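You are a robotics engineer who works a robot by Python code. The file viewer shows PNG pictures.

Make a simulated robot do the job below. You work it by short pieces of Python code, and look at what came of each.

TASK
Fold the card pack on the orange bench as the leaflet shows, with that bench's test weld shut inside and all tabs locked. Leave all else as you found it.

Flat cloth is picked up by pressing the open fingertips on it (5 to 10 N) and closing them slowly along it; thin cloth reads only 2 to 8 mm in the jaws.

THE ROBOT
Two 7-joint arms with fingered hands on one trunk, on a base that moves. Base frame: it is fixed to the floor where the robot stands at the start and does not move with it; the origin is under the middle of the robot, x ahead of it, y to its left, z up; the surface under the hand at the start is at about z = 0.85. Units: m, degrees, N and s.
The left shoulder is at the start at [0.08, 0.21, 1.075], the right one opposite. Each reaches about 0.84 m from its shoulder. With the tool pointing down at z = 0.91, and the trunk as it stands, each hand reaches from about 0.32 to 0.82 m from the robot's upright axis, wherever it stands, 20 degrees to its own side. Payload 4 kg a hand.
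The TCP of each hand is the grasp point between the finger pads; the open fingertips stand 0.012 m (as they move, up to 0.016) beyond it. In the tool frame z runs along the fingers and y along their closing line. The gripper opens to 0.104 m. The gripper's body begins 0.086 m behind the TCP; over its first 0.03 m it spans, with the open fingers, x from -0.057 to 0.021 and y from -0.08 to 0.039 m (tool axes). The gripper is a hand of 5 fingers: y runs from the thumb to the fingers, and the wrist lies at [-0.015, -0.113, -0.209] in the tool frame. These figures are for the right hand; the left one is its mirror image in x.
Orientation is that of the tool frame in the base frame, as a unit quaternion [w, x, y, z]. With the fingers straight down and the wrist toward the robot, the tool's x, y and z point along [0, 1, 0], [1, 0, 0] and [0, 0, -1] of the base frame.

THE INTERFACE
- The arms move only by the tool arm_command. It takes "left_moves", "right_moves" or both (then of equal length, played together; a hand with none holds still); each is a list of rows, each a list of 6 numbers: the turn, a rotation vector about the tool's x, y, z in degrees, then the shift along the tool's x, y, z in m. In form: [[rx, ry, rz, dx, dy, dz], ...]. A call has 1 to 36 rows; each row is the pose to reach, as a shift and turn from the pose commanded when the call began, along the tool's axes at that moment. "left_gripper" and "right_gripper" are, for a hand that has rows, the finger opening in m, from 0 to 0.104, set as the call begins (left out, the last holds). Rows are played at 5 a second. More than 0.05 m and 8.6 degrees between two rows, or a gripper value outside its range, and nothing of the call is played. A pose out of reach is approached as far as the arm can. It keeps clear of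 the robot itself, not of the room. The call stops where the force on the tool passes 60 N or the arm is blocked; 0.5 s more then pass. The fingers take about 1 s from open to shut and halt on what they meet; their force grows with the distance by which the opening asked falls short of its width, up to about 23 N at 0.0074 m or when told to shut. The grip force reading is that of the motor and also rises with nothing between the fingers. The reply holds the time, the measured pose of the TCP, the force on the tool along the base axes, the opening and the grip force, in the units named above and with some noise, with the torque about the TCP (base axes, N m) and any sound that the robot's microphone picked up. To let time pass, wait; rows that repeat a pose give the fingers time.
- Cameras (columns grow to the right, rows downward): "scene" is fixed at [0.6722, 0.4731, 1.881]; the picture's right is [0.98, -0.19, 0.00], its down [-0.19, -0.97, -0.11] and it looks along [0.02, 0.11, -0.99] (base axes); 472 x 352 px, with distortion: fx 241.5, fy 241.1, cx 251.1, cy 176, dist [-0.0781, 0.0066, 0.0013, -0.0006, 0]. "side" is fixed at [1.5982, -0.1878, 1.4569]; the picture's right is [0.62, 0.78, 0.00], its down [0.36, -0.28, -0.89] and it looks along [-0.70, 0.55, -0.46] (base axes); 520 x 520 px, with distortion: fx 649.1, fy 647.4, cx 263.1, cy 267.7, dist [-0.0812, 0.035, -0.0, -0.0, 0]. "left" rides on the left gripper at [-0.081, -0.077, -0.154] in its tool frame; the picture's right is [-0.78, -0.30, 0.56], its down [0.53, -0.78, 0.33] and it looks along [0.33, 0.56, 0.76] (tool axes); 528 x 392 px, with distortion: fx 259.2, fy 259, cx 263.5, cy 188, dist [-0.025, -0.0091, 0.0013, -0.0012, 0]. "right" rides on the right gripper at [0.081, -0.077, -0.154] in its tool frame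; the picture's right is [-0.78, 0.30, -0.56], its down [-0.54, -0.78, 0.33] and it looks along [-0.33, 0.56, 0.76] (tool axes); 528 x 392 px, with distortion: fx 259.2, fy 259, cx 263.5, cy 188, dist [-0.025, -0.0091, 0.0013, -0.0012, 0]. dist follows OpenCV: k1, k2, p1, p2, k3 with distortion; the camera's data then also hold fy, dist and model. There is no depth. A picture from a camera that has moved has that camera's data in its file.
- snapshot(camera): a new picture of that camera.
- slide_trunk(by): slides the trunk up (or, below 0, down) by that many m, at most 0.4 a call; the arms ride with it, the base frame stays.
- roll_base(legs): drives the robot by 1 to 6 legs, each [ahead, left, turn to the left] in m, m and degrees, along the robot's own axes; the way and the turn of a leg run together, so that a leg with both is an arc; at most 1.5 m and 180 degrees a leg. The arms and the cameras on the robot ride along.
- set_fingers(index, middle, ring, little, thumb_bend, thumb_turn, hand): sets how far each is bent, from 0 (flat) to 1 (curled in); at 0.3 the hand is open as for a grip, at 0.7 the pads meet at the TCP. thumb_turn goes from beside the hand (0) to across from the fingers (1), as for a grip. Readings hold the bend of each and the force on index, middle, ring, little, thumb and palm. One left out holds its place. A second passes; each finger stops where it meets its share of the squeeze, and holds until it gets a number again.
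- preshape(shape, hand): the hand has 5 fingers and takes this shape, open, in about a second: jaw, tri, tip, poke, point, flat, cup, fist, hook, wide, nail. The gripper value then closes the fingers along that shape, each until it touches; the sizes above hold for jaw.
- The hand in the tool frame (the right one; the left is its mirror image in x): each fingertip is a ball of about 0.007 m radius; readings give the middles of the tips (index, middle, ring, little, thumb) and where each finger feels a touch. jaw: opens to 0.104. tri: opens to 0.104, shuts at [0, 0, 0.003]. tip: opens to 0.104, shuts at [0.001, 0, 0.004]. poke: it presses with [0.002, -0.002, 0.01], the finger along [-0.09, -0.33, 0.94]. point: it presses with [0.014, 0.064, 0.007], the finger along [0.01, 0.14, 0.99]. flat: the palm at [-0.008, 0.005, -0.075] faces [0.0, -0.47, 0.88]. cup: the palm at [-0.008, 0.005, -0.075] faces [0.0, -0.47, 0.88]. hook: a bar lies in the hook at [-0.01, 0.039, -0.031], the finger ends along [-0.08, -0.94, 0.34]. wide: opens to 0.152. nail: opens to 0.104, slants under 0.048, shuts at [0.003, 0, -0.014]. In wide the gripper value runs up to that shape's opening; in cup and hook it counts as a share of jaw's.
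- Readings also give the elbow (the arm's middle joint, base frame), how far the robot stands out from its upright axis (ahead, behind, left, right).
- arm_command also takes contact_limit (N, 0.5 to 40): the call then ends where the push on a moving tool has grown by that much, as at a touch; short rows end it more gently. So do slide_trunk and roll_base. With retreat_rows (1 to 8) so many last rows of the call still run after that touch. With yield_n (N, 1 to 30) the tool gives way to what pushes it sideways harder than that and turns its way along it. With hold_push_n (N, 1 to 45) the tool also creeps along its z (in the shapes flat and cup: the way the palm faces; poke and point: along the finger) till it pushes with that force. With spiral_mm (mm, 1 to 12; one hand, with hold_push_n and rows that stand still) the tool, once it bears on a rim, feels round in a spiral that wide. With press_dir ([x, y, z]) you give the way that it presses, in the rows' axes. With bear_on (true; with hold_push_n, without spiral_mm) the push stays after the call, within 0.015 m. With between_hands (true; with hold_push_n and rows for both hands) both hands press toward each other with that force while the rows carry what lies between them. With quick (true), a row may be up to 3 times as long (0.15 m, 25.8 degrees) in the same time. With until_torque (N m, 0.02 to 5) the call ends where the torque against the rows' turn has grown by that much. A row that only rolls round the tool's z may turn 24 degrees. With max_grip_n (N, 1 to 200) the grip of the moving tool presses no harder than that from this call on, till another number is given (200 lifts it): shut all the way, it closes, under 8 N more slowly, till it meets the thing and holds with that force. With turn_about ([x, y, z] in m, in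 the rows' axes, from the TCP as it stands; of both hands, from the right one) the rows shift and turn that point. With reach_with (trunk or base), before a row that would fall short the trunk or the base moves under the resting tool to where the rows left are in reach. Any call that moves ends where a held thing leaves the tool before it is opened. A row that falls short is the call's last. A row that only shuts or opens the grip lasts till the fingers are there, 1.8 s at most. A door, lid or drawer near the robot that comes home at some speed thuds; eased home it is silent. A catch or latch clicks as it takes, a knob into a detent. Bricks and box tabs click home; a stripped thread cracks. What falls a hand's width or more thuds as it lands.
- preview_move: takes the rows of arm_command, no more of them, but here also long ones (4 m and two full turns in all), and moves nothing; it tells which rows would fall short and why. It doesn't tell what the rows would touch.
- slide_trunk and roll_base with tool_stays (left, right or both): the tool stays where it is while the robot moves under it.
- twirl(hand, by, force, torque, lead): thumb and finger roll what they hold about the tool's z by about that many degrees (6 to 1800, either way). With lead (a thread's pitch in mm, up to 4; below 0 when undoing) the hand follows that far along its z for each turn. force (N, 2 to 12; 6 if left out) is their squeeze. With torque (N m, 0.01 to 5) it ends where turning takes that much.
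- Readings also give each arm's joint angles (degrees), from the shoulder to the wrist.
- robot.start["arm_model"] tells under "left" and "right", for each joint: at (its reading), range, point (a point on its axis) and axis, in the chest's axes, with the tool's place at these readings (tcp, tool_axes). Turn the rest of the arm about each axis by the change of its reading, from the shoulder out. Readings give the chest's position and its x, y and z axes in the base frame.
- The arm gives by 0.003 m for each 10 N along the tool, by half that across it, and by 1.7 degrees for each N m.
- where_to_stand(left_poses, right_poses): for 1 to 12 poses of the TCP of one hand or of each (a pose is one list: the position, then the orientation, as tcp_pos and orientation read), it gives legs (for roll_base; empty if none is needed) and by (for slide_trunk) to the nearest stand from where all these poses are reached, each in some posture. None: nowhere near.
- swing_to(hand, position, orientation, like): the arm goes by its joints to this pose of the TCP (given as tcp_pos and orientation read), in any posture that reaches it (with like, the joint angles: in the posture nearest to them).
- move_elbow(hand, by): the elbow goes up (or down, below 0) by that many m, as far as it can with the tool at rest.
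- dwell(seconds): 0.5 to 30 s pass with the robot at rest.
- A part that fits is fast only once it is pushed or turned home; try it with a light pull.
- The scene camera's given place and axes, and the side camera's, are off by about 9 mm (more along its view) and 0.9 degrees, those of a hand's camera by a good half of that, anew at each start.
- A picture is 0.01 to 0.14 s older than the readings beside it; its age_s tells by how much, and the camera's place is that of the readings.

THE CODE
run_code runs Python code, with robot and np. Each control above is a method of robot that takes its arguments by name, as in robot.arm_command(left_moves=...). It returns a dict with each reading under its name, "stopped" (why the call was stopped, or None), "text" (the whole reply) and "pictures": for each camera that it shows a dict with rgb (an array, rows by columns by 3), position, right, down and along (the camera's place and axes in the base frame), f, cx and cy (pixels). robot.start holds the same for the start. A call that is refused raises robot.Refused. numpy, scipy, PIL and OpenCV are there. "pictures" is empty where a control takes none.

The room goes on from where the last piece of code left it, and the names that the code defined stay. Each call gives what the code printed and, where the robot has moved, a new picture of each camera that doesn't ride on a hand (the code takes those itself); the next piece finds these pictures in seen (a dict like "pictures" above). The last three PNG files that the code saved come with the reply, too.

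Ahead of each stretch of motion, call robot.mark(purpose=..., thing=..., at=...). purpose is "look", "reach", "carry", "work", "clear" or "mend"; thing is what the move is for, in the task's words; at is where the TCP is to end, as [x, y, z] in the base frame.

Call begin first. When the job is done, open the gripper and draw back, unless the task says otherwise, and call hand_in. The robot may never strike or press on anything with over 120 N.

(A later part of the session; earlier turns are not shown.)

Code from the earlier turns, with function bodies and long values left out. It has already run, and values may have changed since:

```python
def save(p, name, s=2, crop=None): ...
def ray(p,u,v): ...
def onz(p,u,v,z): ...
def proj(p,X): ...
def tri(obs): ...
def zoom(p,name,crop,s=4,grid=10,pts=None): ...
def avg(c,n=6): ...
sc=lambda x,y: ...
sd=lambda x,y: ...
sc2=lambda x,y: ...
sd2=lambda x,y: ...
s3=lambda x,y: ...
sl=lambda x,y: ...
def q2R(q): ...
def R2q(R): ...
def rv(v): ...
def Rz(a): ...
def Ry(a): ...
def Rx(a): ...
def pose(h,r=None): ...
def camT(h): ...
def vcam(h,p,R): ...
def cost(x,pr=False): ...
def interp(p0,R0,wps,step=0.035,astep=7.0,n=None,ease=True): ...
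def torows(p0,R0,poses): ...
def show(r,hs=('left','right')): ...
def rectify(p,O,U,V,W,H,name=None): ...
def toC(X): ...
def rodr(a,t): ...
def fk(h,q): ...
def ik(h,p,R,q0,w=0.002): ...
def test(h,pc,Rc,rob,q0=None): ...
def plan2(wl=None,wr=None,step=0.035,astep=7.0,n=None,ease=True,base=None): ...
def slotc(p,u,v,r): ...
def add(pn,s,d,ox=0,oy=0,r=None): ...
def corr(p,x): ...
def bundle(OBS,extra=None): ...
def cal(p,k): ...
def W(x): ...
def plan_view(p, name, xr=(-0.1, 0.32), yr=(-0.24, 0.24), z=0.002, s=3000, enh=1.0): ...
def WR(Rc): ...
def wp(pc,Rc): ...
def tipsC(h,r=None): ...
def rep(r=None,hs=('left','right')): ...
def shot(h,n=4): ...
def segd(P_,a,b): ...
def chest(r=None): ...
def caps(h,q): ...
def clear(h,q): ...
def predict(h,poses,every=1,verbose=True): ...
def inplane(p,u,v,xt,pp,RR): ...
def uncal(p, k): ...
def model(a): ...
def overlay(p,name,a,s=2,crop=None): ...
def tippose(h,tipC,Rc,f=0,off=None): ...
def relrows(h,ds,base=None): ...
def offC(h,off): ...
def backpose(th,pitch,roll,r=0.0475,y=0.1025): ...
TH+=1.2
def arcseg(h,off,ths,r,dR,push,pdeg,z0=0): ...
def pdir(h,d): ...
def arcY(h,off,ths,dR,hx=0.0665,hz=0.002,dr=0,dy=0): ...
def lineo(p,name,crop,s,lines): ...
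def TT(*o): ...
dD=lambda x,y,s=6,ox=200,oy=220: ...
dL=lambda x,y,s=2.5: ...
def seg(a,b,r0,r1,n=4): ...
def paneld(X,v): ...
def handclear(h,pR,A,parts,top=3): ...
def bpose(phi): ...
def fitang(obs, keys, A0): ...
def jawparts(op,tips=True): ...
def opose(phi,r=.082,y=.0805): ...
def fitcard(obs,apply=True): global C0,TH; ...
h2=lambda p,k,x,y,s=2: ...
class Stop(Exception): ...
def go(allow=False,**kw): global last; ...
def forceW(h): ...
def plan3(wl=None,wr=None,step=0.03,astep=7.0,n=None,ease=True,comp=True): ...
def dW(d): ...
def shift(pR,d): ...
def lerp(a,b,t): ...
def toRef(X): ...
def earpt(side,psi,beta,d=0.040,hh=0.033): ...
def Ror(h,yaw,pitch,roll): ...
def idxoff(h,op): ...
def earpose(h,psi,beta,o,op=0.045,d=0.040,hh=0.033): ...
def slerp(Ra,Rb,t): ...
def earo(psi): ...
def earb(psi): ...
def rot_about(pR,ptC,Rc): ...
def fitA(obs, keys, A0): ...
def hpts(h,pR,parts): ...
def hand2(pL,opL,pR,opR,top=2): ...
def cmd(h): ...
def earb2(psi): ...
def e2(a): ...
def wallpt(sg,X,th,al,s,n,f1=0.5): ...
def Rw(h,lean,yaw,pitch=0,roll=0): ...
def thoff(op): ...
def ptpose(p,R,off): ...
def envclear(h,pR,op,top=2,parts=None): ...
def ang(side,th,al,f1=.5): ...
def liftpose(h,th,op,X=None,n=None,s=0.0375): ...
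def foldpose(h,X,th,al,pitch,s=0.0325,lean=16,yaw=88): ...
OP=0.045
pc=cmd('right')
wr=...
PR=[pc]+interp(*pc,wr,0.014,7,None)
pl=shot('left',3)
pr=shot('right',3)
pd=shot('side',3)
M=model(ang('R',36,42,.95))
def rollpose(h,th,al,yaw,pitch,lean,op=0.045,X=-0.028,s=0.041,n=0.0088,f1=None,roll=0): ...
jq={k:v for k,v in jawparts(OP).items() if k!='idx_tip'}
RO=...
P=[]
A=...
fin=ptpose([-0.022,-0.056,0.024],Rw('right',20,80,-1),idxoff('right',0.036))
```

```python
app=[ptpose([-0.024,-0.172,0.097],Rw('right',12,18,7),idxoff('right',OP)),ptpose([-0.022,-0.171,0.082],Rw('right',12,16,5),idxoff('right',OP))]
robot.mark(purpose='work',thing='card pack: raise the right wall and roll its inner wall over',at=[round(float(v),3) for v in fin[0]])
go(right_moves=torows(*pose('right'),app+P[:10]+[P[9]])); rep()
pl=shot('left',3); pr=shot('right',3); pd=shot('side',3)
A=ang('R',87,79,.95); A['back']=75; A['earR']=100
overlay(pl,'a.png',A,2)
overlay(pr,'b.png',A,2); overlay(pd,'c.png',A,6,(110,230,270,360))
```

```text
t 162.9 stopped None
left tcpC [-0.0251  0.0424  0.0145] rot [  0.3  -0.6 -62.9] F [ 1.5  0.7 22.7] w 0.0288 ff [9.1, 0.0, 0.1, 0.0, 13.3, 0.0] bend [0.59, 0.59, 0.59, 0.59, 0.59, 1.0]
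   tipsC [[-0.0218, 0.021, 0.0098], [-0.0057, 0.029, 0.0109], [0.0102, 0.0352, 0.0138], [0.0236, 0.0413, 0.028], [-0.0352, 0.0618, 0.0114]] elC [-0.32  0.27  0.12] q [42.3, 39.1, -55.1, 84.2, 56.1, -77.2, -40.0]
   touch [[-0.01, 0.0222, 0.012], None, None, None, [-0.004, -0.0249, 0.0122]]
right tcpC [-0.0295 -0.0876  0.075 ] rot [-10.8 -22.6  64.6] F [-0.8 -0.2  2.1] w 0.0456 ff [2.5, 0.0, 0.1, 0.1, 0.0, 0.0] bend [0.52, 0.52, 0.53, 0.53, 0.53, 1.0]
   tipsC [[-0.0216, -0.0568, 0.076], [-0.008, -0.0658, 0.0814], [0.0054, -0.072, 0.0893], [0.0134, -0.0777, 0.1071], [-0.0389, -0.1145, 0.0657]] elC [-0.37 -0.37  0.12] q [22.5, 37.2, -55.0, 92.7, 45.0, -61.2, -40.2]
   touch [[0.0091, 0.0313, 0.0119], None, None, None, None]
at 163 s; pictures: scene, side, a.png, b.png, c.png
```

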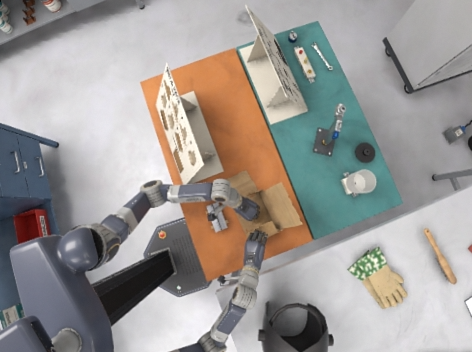

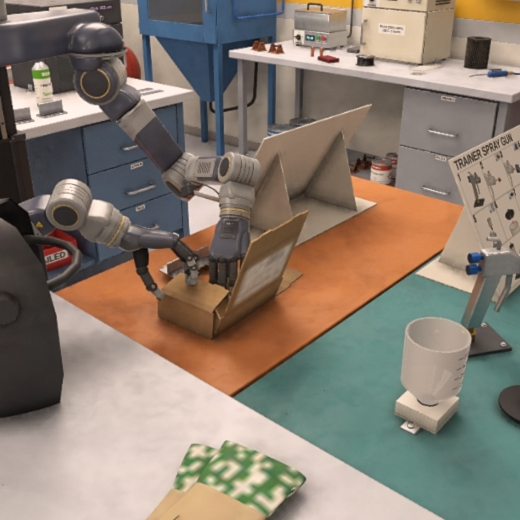

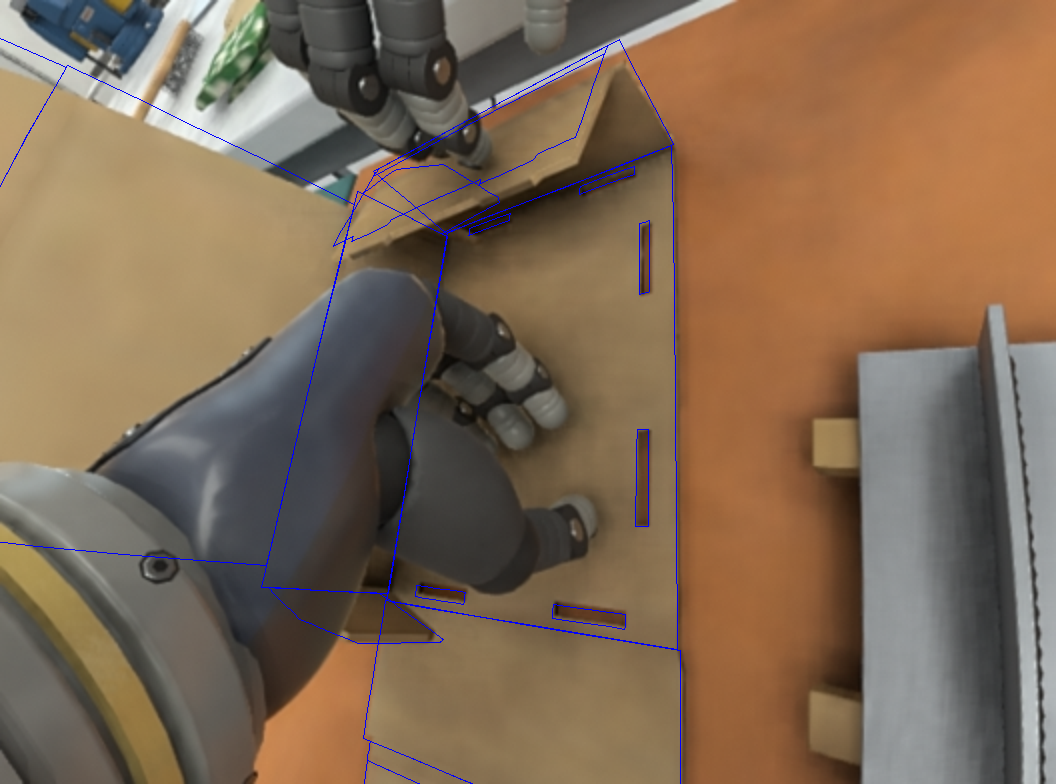

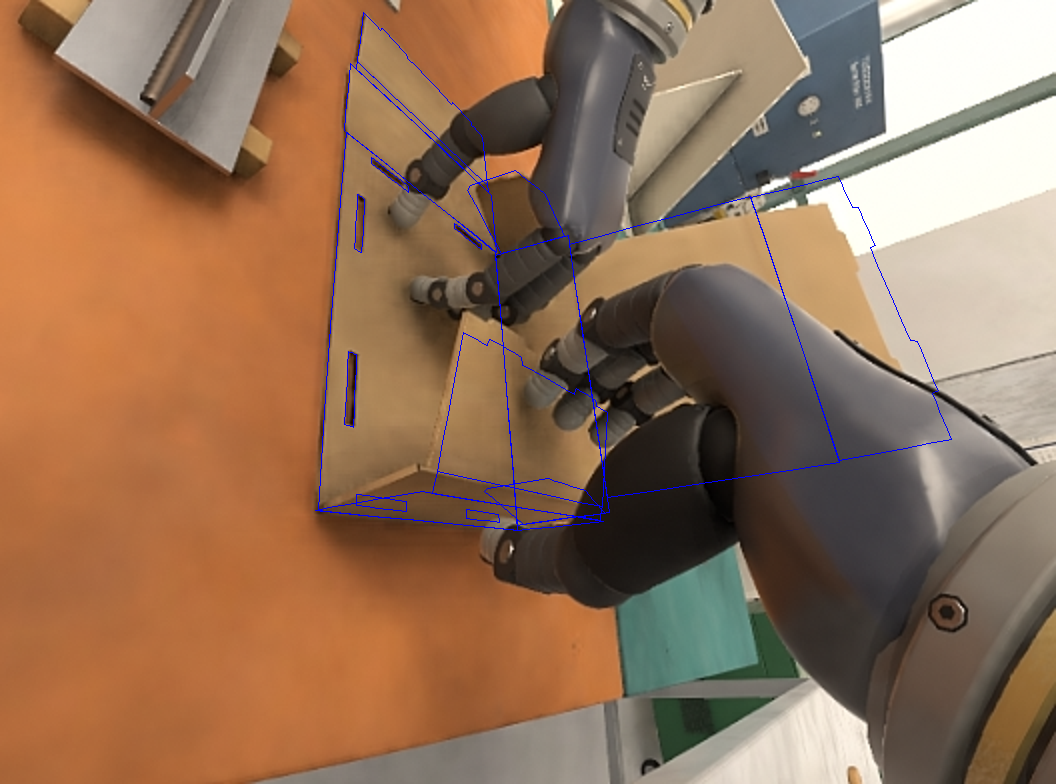

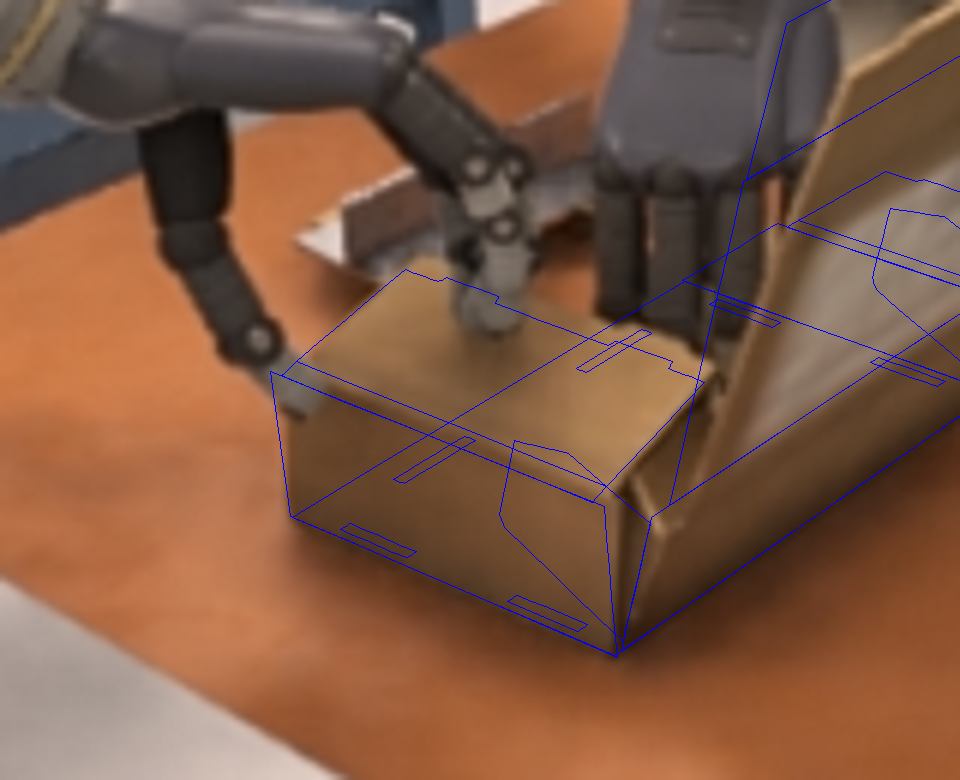

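```python
A=fitA([(pr,'wR',3,420/2-.5,466/2-.5),(pr,'iR',11,464/2-.5,313/2-.5),(pl,'iR',11,579/2-.5,163/2-.5),(pl,'wR',3,622/2-.5,65/2-.5),(pr,'flap',10,827/2-.5,205/2-.5)],['wR','sR','back'],A)
PR=[ptpose([-0.022,-u,z],Rw('right',22,yw,-3),idxoff('right',OP)) for u,z,yw in ((0.0585,0.070,70),(0.0595,0.063,75),(0.061,0.056,79),(0.063,0.050,80),(0.063,0.050,80))]
go(right_moves=torows(*pose('right'),PR)); rep()
pl=shot('left',3); pr=shot('right',3); pd=shot('side',3)
A=ang('R',92,112,.85); A['back']=82; A['earR']=100
overlay(pl,'a.png',A,4,(140,0,380,180))
overlay(pr,'b.png',A,4,(120,120,360,320)); overlay(pd,'c.png',A,6,(110,230,270,360))
```

```text
{'back': 68.2, 'earL': 80, 'earR': 100, 'wR': 96.9, 'sR': 65.6, 'iR': 3.9500000000000037} [ 0.9 -1.4 -1.5 -1.3 -1.9  0.1 -1.5 -3.2  0.3  0.1]
t 164.4 stopped None
left tcpC [-0.026   0.0429  0.0155] rot [  0.4  -0.5 -62.8] F [ 3.3  0.  19.9] w 0.0293 ff [6.4, 0.0, 0.0, 0.0, 13.7, 0.1] bend [0.59, 0.59, 0.59, 0.59, 0.59, 1.0]
   tipsC [[-0.0213, 0.0202, 0.0121], [-0.0066, 0.0296, 0.0119], [0.0093, 0.0359, 0.0147], [0.0227, 0.0419, 0.029], [-0.0359, 0.0618, 0.0133]] elC [-0.32  0.27  0.12] q [42.2, 39.0, -55.2, 84.0, 55.9, -76.9, -40.1]
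   touch [[-0.0088, 0.0221, 0.0121], None, None, None, [-0.003, -0.0242, 0.0125]]
right tcpC [-0.0249 -0.0929  0.0678] rot [-11.7 -23.2  79.1] F [-2.3  1.5 28. ] w 0.0468 ff [27.7, 0.1, 0.1, 0.0, 0.0, 0.0] bend [0.5, 0.52, 0.53, 0.53, 0.53, 1.0]
   tipsC [[-0.0235, -0.0597, 0.0678], [-0.0095, -0.0662, 0.073], [0.0049, -0.0686, 0.0814], [0.0136, -0.0711, 0.0996], [-0.0273, -0.1218, 0.0601]] elC [-0.34 -0.37  0.14] q [22.3, 42.9, -54.7, 84.3, 60.5, -64.1, -59.7]
   touch [[0.0081, 0.0362, 0.0121], None, None, None, None]
at 164 s; pictures: scene, side, a.png, b.png, c.png
```

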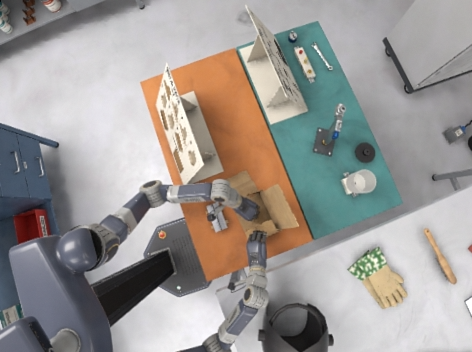

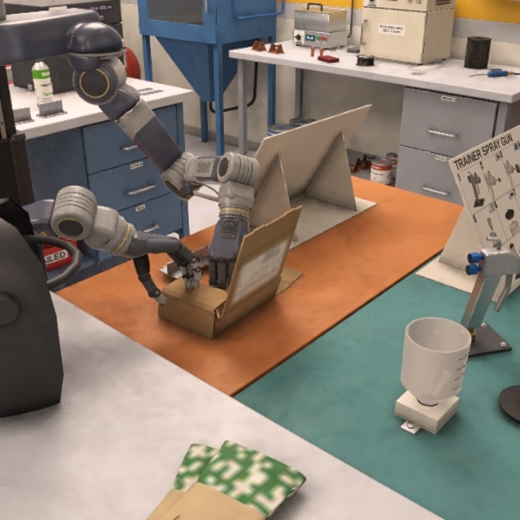

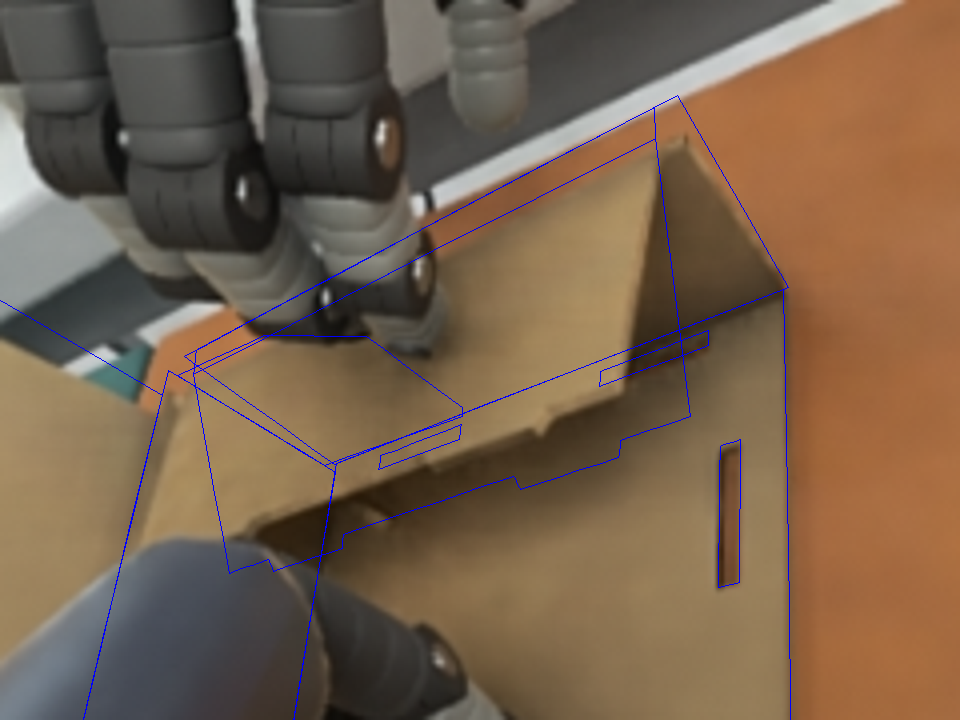

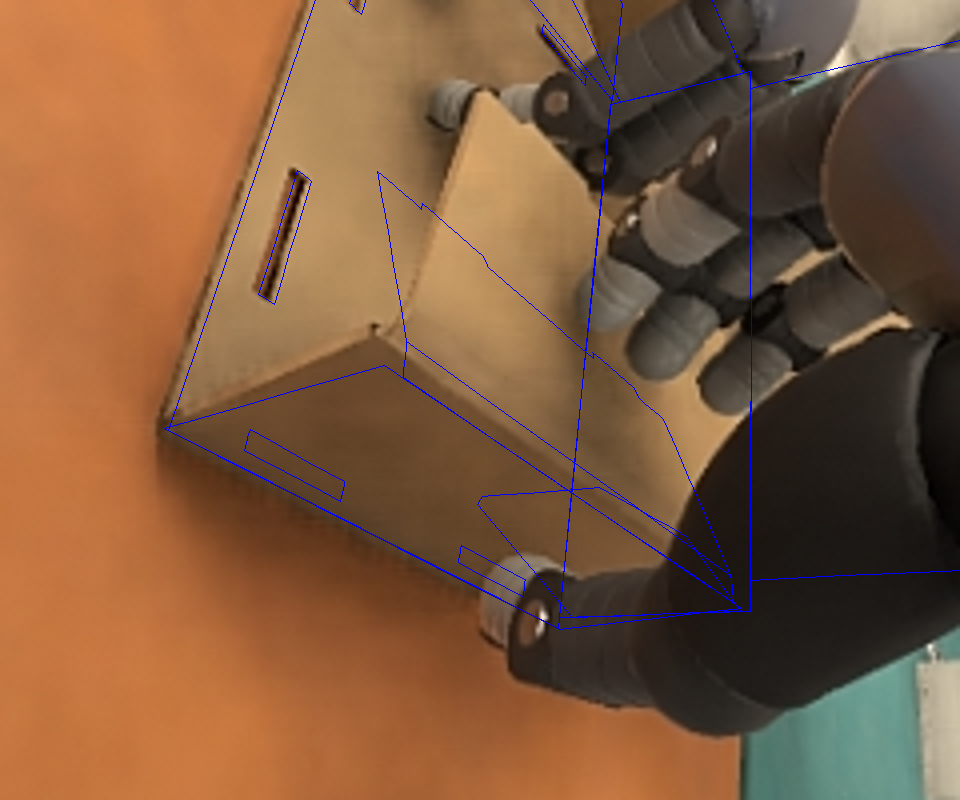

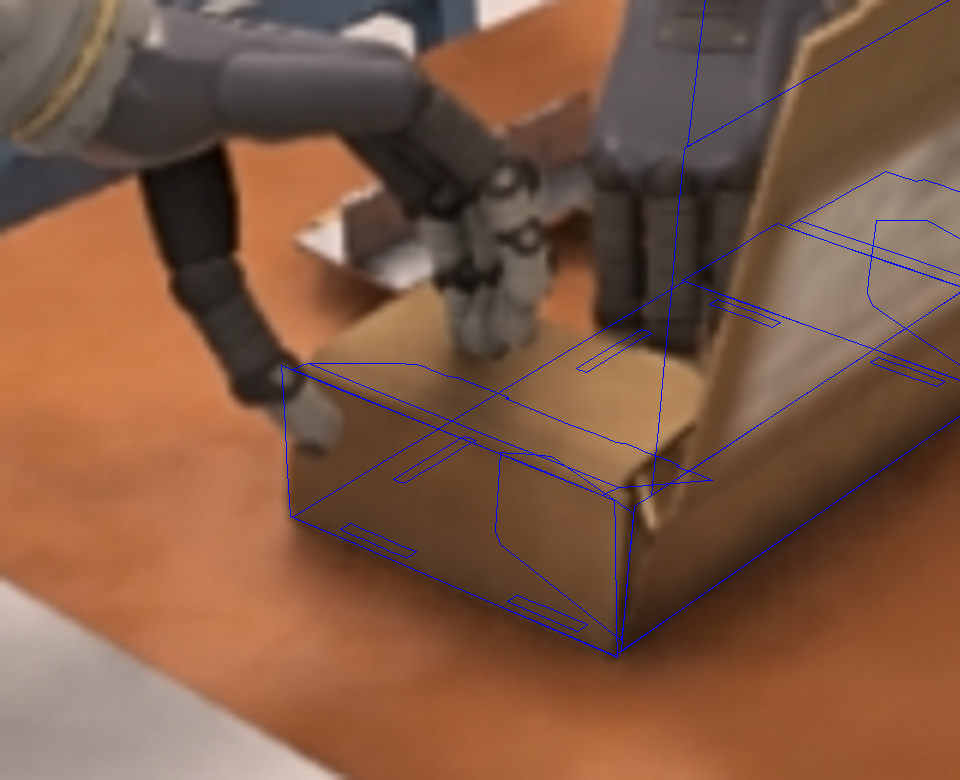

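```python
pc=cmd('right'); print(np.round(toC(pc[0]+pc[1]@idxoff('right',OP)),4))
cm=PR[-1]
Rr=Rw('right',22,80,-3)
PR=[ptpose([-0.022,-u,z],Rr,idxoff('right',OP)) for u,z in ((0.062,0.061),(0.062,0.069),(0.066,0.073),(0.071,0.074),(0.074,0.074),(0.074,0.074))]
robot.mark(purpose='mend',thing='card pack: ease the jammed right inner wall',at=[round(float(v),3) for v in PR[-1][0]])
go(right_moves=torows(*cm,PR)); rep()
pl=shot('left',3); pr=shot('right',3); pd=shot('side',3)
A=ang('R',85,76,.95); A['back']=70; A['earR']=110
overlay(pl,'a.png',A,4,(140,0,380,180))
overlay(pr,'b.png',A,2); overlay(pd,'c.png',A,6,(110,200,310,360))
```

```text
[-0.0216 -0.0616  0.056 ]
t 166.2 stopped None
left tcpC [-0.0238  0.0415  0.0143] rot [  0.7  -0.1 -63.1] F [ 2.3 -0.7 19.6] w 0.0281 ff [6.4, 0.0, 0.0, 0.1, 14.2, 0.1] bend [0.59, 0.59, 0.59, 0.59, 0.6, 1.0]
   tipsC [[-0.0197, 0.0204, 0.0104], [-0.0044, 0.0281, 0.0105], [0.0115, 0.0343, 0.0134], [0.0249, 0.0401, 0.0276], [-0.0333, 0.0613, 0.0105]] elC [-0.32  0.27  0.13] q [42.1, 39.3, -55.2, 84.3, 55.8, -77.4, -39.5]
   touch [[-0.0093, 0.0221, 0.0119], None, None, None, [-0.0046, -0.0255, 0.0121]]
right tcpC [-0.0235 -0.1092  0.0759] rot [-13.  -20.4  79.5] F [-0.3 -0.6  1.2] w 0.0443 ff [2.1, 0.0, 0.0, 0.1, 0.1, 0.1] bend [0.52, 0.52, 0.53, 0.53, 0.53, 1.0]
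   tipsC [[-0.0245, -0.0781, 0.0729], [-0.0079, -0.0824, 0.0796], [0.0066, -0.0844, 0.0878], [0.0158, -0.0862, 0.1058], [-0.0262, -0.1384, 0.0695]] elC [-0.33 -0.38  0.14] q [22.7, 45.0, -54.1, 84.8, 60.0, -68.0, -58.1]
   touch [[0.0104, 0.0323, 0.0121], None, None, None, None]
at 166 s; pictures: scene, side, a.png, b.png, c.png
```

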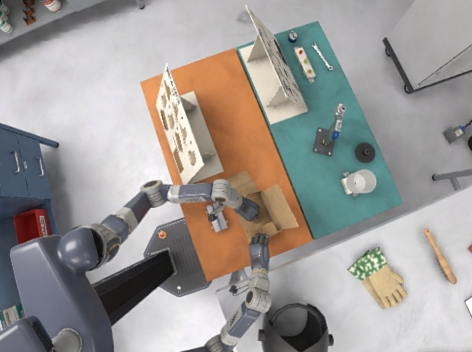

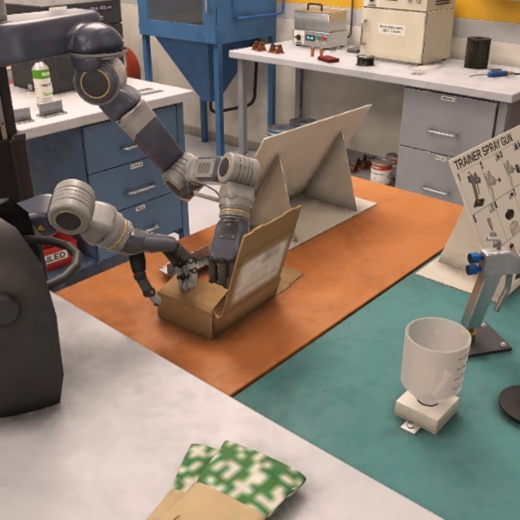

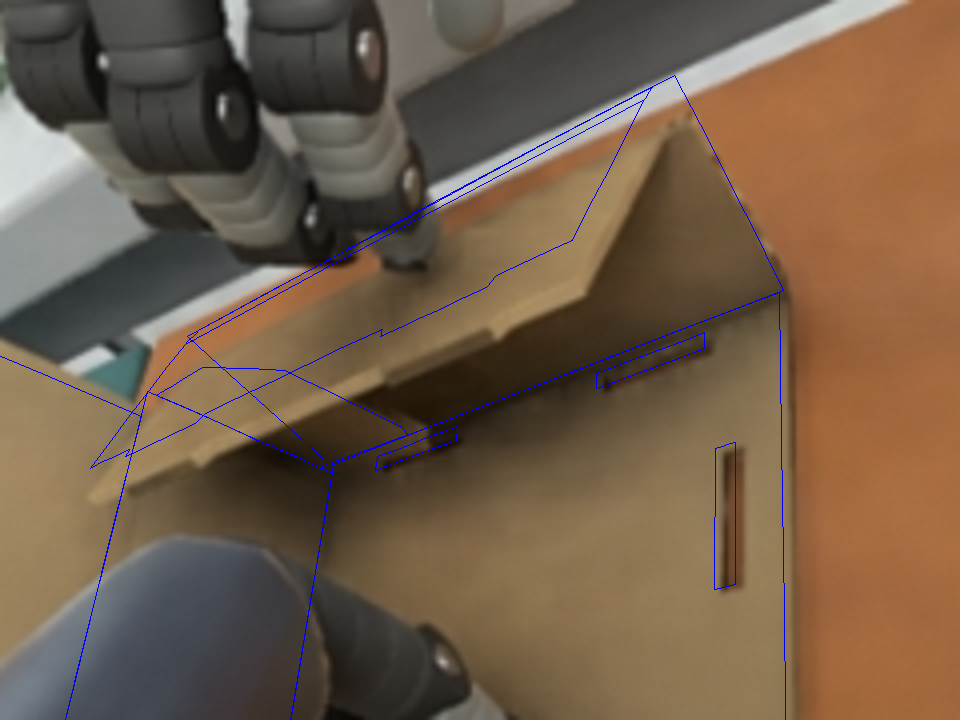

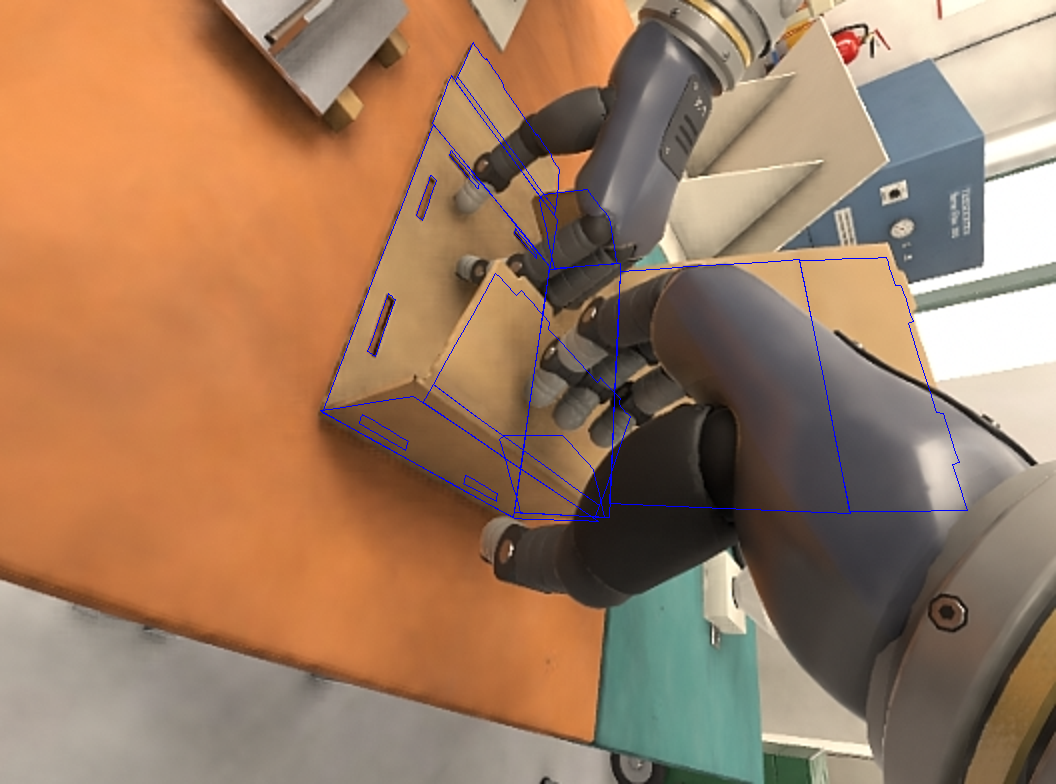

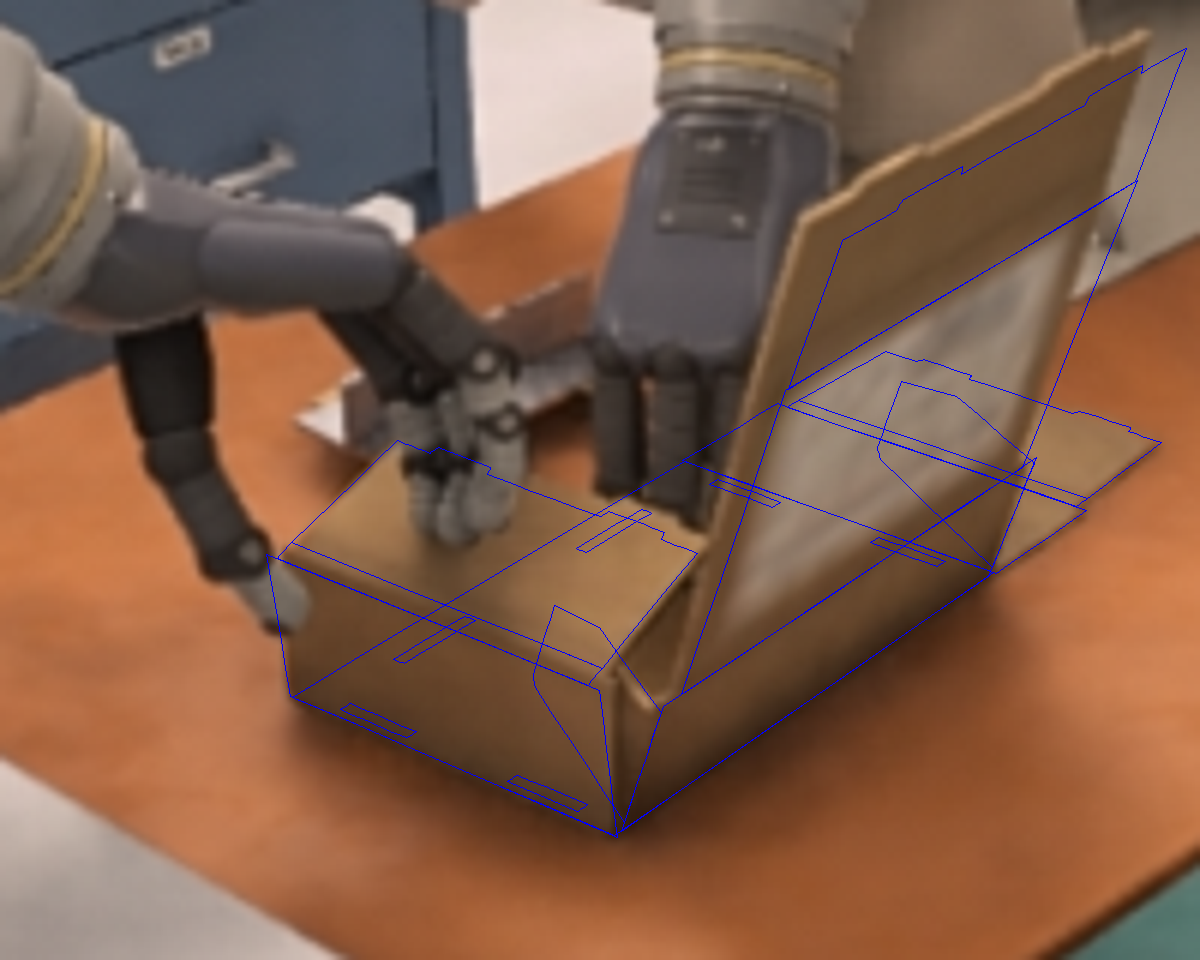

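```python
A=fitA([(pr,'wR',3,416/2-.5,378/2-.5),(pr,'iR',11,501/2-.5,263/2-.5),(pl,'iR',11,140+583/4-.5,293/4-.5),(pl,'wR',3,140+686/4-.5,121/4-.5),(pd,'flap',10,110+1145/6-.5,200+33/6-.5),(pd,'flap',1,110+803/6-.5,200+217/6-.5)],['wR','sR','back'],A)
AS=dict(A); B0=A['back']
def earpin(beta,lean,pitch=20,ea=82,d=0.046,hh=0.031):
    return wp(earpt('L',ea,beta,d,hh),Rw('left',lean,ea+8-2*(90-ea)*0,pitch))
OL=0.028
p0=cmd('left')
g=earpin(B0,22); print(np.round(toC(g[0]),4))
wl=[shift(p0,[0,0,0.03]),wp([-0.022,0.06,0.062],Rw('left',6,72,6)),wp([-0.002,0.096,0.074],Rw('left',18,88,17)),shift(g,[-0.008,0,0.016]),g]
PL=interp(*p0,wl,0.014,6,None)
for q in PL: print(np.round(toC(q[0]),3),handclear('left',q,AS,jawparts(OL),top=2),hand2(q,OL,pose('right'),OP,1))
_=predict('left',PL+[earpin(95,32)],3)
print(handclear('left',earpin(95,32),dict(AS,back=95),jawparts(0.002),top=8))
```

```text
{'back': 73.4, 'earL': 80, 'earR': 110, 'wR': 93.8, 'sR': 65.2, 'iR': 3.8000000000000034} [ 1.9 -1.2 -2.4 -2.6 -2.1 -0.2 -3.1 -3.6  0.9 -1.3  0.2 -0.4]
[0.0317 0.1014 0.0437]
[-0.024  0.042  0.013] [(-0.001, 'idx_tip', 'base'), (-0.001, 'mid_tip', 'base')] [(0.059, 'idx_up', 'idx_up')]
[-0.024  0.042  0.026] [(0.012, 'idx_tip', 'base'), (0.013, 'mid_tip', 'base')] [(0.056, 'idx_up', 'idx_up')]
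[-0.024  0.044  0.039] [(0.025, 'idx_tip', 'base'), (0.025, 'mid_tip', 'base')] [(0.055, 'idx_up', 'idx_up')]
[-0.023  0.051  0.05 ] [(0.035, 'idx_tip', 'base'), (0.036, 'mid_tip', 'base')] [(0.058, 'idx_up', 'idx_up')]
[-0.022  0.059  0.061] [(0.045, 'idx_tip', 'base'), (0.046, 'idx_up', 'iR')] [(0.062, 'idx_up', 'idx_up')]
[-0.017  0.068  0.065] [(0.038, 'th', 'earL'), (0.045, 'little_tip', 'earL')] [(0.068, 'idx_up', 'idx_up')]
[-0.012  0.078  0.068] [(0.031, 'th', 'earL'), (0.038, 'ring_tip', 'earL')] [(0.075, 'idx_up', 'idx_up')]
[-0.007  0.087  0.071] [(0.027, 'th', 'earL'), (0.031, 'ring_tip', 'earL')] [(0.081, 'idx_up', 'idx_up')]
[-0.001  0.096  0.074] [(0.024, 'mid_tip', 'earL'), (0.026, 'ring_tip', 'earL')] [(0.088, 'idx_up', 'idx_up')]
[0.01  0.099 0.067] [(0.016, 'th', 'earL'), (0.018, 'mid_tip', 'earL')] [(0.089, 'idx_up', 'idx_up')]
[0.022 0.101 0.061] [(0.012, 'th', 'earL'), (0.013, 'mid_tip', 'earL')] [(0.091, 'idx_up', 'idx_up')]
[0.029 0.101 0.05 ] [(0.01, 'ring_tip', 'earL'), (0.01, 'th', 'earL')] [(0.093, 'idx_up', 'idx_up')]
[0.032 0.101 0.044] [(0.007, 'little_tip', 'lid'), (0.009, 'ring_tip', 'earL')] [(0.094, 'idx_up', 'mid_up')]
2 [-0.024  0.044  0.039] err 0.000 0.0 [ 42.  42. -54.  86.  57. -80. -38.] [(np.float64(0.041), 'fore', 'stand'), (np.float64(0.063), 'wrist', 'stand')]
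5 [-0.017  0.068  0.065] err 0.000 0.0 [ 42.  48. -56.  87.  59. -85. -47.] [(np.float64(0.039), 'fore', 'stand'), (np.float64(0.064), 'wrist', 'stand')]
8 [-0.001  0.096  0.074] err 0.000 0.0 [ 43.  52. -60.  88.  55. -86. -58.] [(np.float64(0.042), 'fore', 'stand'), (np.float64(0.073), 'wrist', 'stand')]
11 [0.029 0.101 0.05 ] err 0.000 0.0 [ 42.  52. -62.  83.  51. -80. -62.] [(np.float64(0.034), 'fore', 'stand'), (np.float64(0.077), 'wrist', 'stand')]
13 [0.018 0.101 0.028] err 0.000 0.0 [ 50.  42. -67.  92.  40. -71. -64.] [(np.float64(0.052), 'fore', 'stand'), (np.float64(0.074), 'wrist', 'stand')]
[(-0.002, 'mid_tip', 'earL'), (-0.002, 'ring_tip', 'earL'), (-0.001, 'th', 'earL'), (0.001, 'idx_tip', 'earL'), (0.003, 'little_tip', 'earL'), (0.008, 'little_up', 'lid'), (0.017, 'ring_up', 'back'), (0.019, 'idx_up', 'base')]
at 166 s; pictures: none, as the robot has not moved
```

```python
g=earpin(B0,26,d=0.048)
wl=[shift(p0,[0,0,0.03]),wp([-0.022,0.06,0.062],Rw('left',7,72,6)),wp([-0.003,0.096,0.072],Rw('left',21,88,17)),shift(g,[-0.009,0,0.014]),g]
PL=[p0,p0,p0]+interp(*p0,wl,0.015,6,None)+[g]
pr0=pose('right')
PR=[shift(pr0,[0,-0.003,0]),shift(pr0,[0,-0.0065,0])]+[shift(pr0,[0,-0.008,0])]*(len(PL)-2)
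robot.mark(purpose='reach',thing='card pack: the left ear, to hold the back wall upright',at=[round(float(v),3) for v in g[0]])
go(left_moves=torows(*p0,PL),right_moves=torows(*pr0,PR)); rep()
pl=shot('left',3); pr=shot('right',3); pd=shot('side',3)
A=dict(AS,wR=86,sR=72)
overlay(pl,'a.png',A,2)
overlay(pr,'b.png',A,2); overlay(pd,'c.png',A,5,(110,190,320,360))
```

```text
t 170.4 stopped None
left tcpC [0.0277 0.1046 0.0424] rot [ 34.6  -4.4 -82.9] F [-0.  -0.5  0.1] w 0.0269 ff [0.0, 0.0, 0.0, 0.0, 0.1, 0.0] bend [0.59, 0.6, 0.59, 0.59, 0.6, 1.0]
   tipsC [[0.027, 0.0864, 0.0304], [0.0424, 0.0865, 0.0377], [0.0569, 0.084, 0.0467], [0.0647, 0.0785, 0.0648], [0.0265, 0.1266, 0.046]] elC [-0.3   0.3   0.16] q [44.4, 48.7, -63.3, 86.7, 46.9, -77.0, -62.3]
right tcpC [-0.0228 -0.1159  0.0764] rot [-13.  -20.2  79.4] F [ 0.  -0.3  3.5] w 0.0443 ff [3.0, 0.0, 0.0, 0.1, 0.0, 0.0] bend [0.52, 0.52, 0.53, 0.53, 0.53, 1.0]
   tipsC [[-0.0232, -0.0859, 0.0735], [-0.0071, -0.0892, 0.08], [0.0074, -0.0912, 0.0882], [0.0166, -0.0929, 0.1062], [-0.0256, -0.1451, 0.0701]] elC [-0.34 -0.39  0.14] q [23.9, 44.7, -53.8, 85.5, 60.4, -68.7, -58.8]
   touch [[0.0098, 0.032, 0.0119], None, None, None, None]
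at 170 s; pictures: scene, side, a.png, b.png, c.png
```

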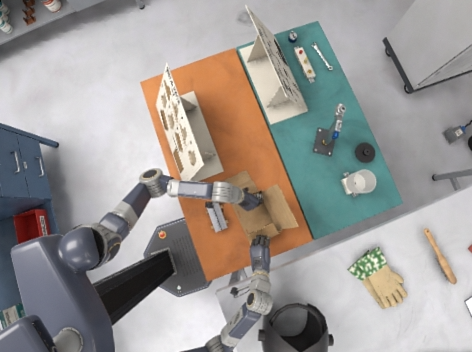

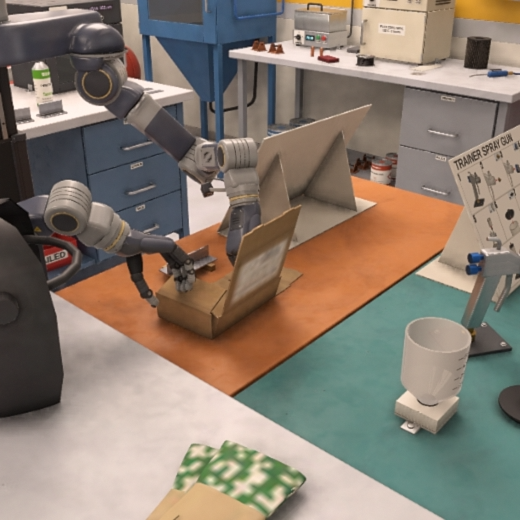

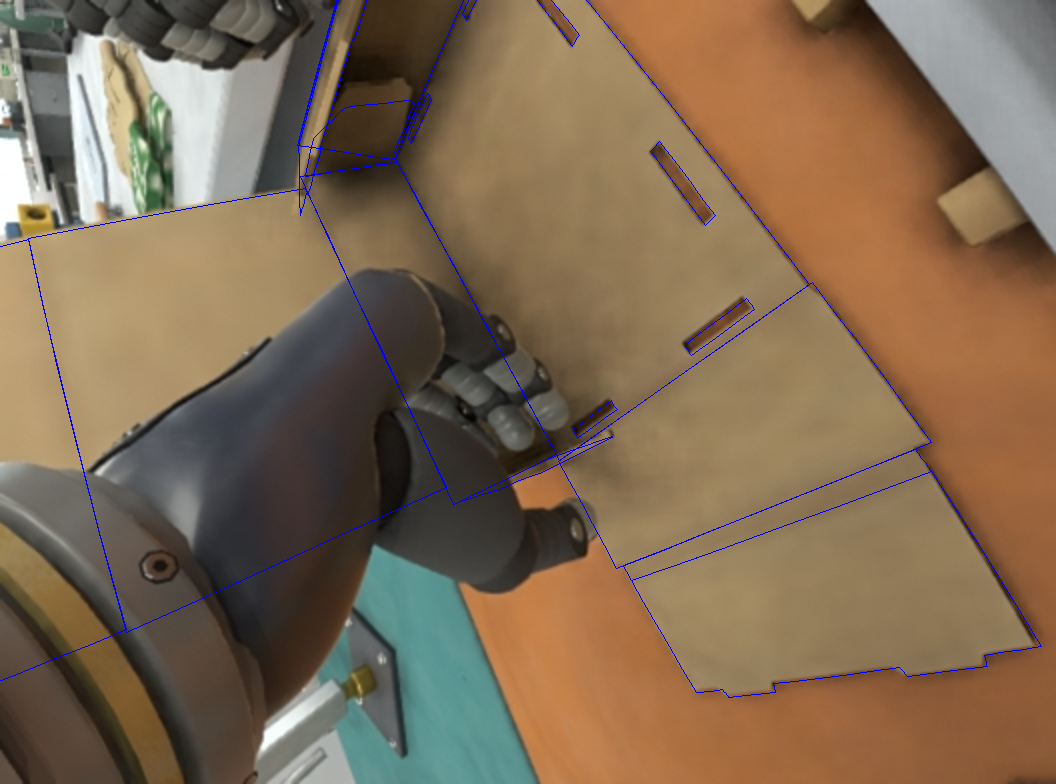

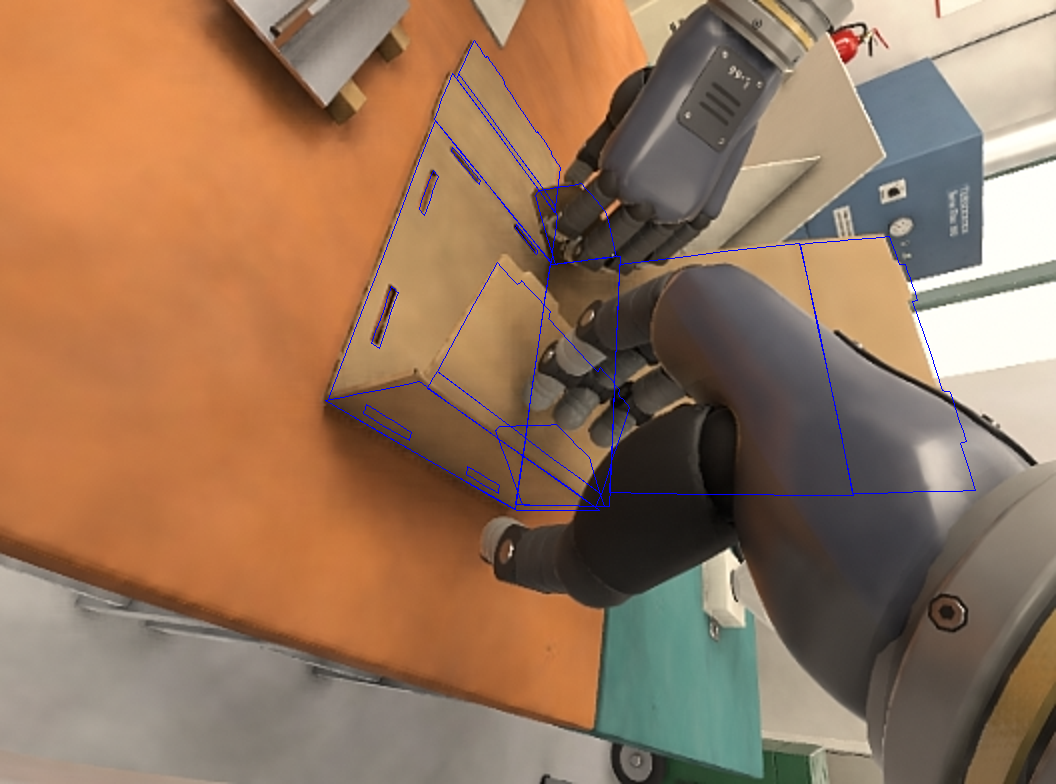

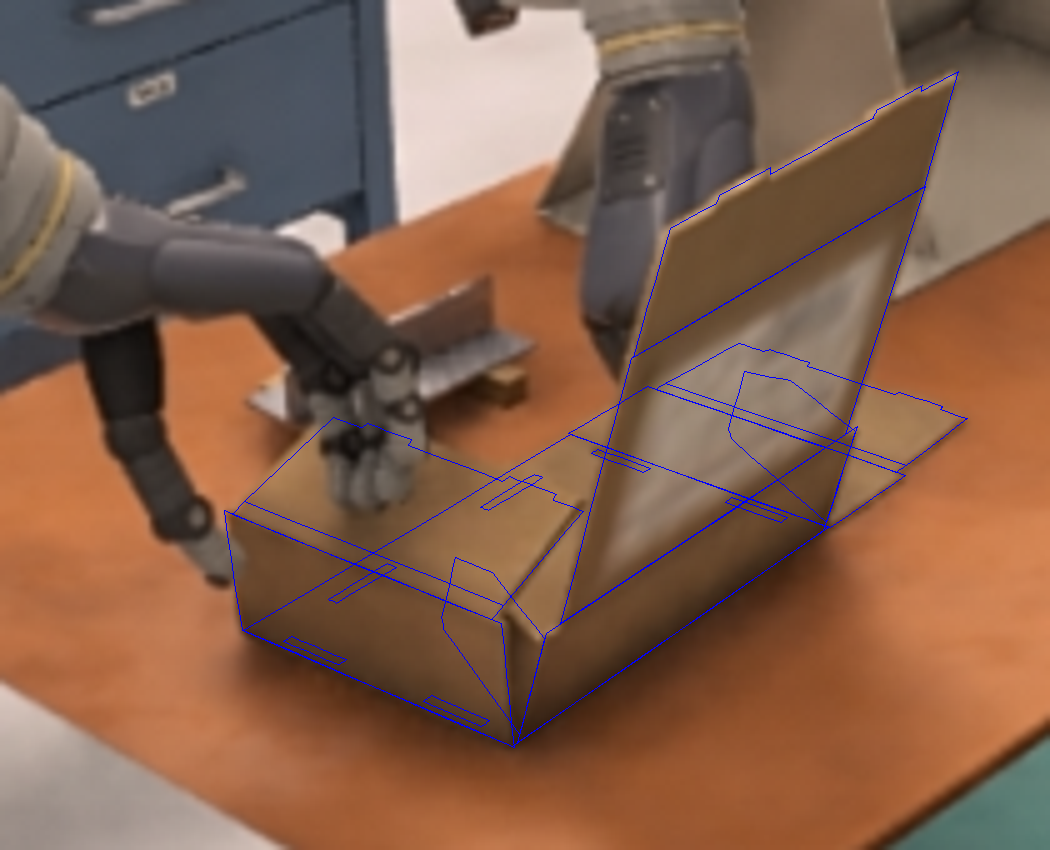

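```python
p0=pose('left')
go(left_moves=[[0,0,0,0,0,0]]*3,left_gripper=0.0,max_grip_n=15); rep(hs=('left',))
p0=pose('left'); c=toC(p0[0])
def about_back(pR,da,dh):
    c=toC(pR[0])-np.array([0.0665,0,0.001]); c2=Ry(-da)@c+np.array([0.0665,0,0.001])
    return (W(c2),Rz(TH)@Ry(-dh)@Rz(-TH)@pR[1])
PL=[about_back(p0,da,da*0.4) for da in (2,5,9,13,16,18.5,20,21,21,21)]
robot.mark(purpose='work',thing='card pack: pull the back wall upright by the left ear',at=[round(float(v),3) for v in PL[-1][0]])
go(left_moves=torows(*p0,PL)); rep()
pl=shot('left',3); pr=shot('right',3); pd=shot('side',3)
A=dict(AS,wR=87,sR=70,back=93,earR=92)
overlay(pl,'a.png',A,2)
overlay(pr,'b.png',A,2); overlay(pd,'c.png',A,5,(110,170,320,360))
```

```text
t 172.2 stopped None
left tcpC [0.0277 0.105  0.0423] rot [ 34.5  -4.4 -82.9] F [0.6 0.3 0.6] w 0.0006 ff [11.2, 1.7, 0.0, 0.0, 12.9, 0.0] bend [0.69, 0.7, 0.71, 0.71, 0.69, 1.0]
   tipsC [[0.0239, 0.1012, 0.0328], [0.0402, 0.1002, 0.0427], [0.0528, 0.0993, 0.0531], [0.0615, 0.0986, 0.0706], [0.026, 0.113, 0.0427]] elC [-0.29  0.3   0.16] q [44.5, 48.6, -63.3, 86.7, 47.0, -76.9, -62.4]
   touch [[-0.0072, 0.002, 0.0055], [0.0108, 0.0013, 0.0052], None, None, [-0.0016, -0.0025, 0.001]]
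t 174.7 stopped None
left tcpC [0.0144 0.1038 0.0256] rot [ 40.8 -11.3 -80.2] F [-1.2  0.8  2.5] w 0.0005 ff [10.4, 1.8, 0.1, 0.0, 11.8, 0.2] bend [0.7, 0.7, 0.71, 0.71, 0.68, 1.0]
   tipsC [[0.0153, 0.0994, 0.0196], [0.0263, 0.0997, 0.0268], [0.0371, 0.0992, 0.0409], [0.0434, 0.0974, 0.0587], [0.014, 0.1124, 0.0263]] elC [-0.34  0.29  0.13] q [52.1, 39.2, -68.7, 95.0, 36.8, -69.4, -64.4]
   touch [[-0.003, 0.0018, 0.0053], [0.0092, 0.0008, 0.0054], None, None, [0.0007, -0.0032, 0.0021]]
right tcpC [-0.0224 -0.1138  0.0742] rot [-13.1 -20.2  79.5] F [-0.4 -0.6  0.3] w 0.0445 ff [1.4, 0.1, 0.0, 0.0, 0.0, 0.1] bend [0.53, 0.52, 0.53, 0.53, 0.53, 1.0]
   tipsC [[-0.0221, -0.0846, 0.072], [-0.0068, -0.087, 0.0778], [0.0078, -0.0889, 0.0859], [0.0169, -0.0906, 0.104], [-0.0251, -0.143, 0.0679]] elC [-0.34 -0.39  0.14] q [23.8, 44.7, -53.9, 85.4, 60.3, -68.7, -58.8]
   touch [[0.0093, 0.0303, 0.0127], None, None, None, None]
at 175 s; pictures: scene, side, a.png, b.png, c.png
```

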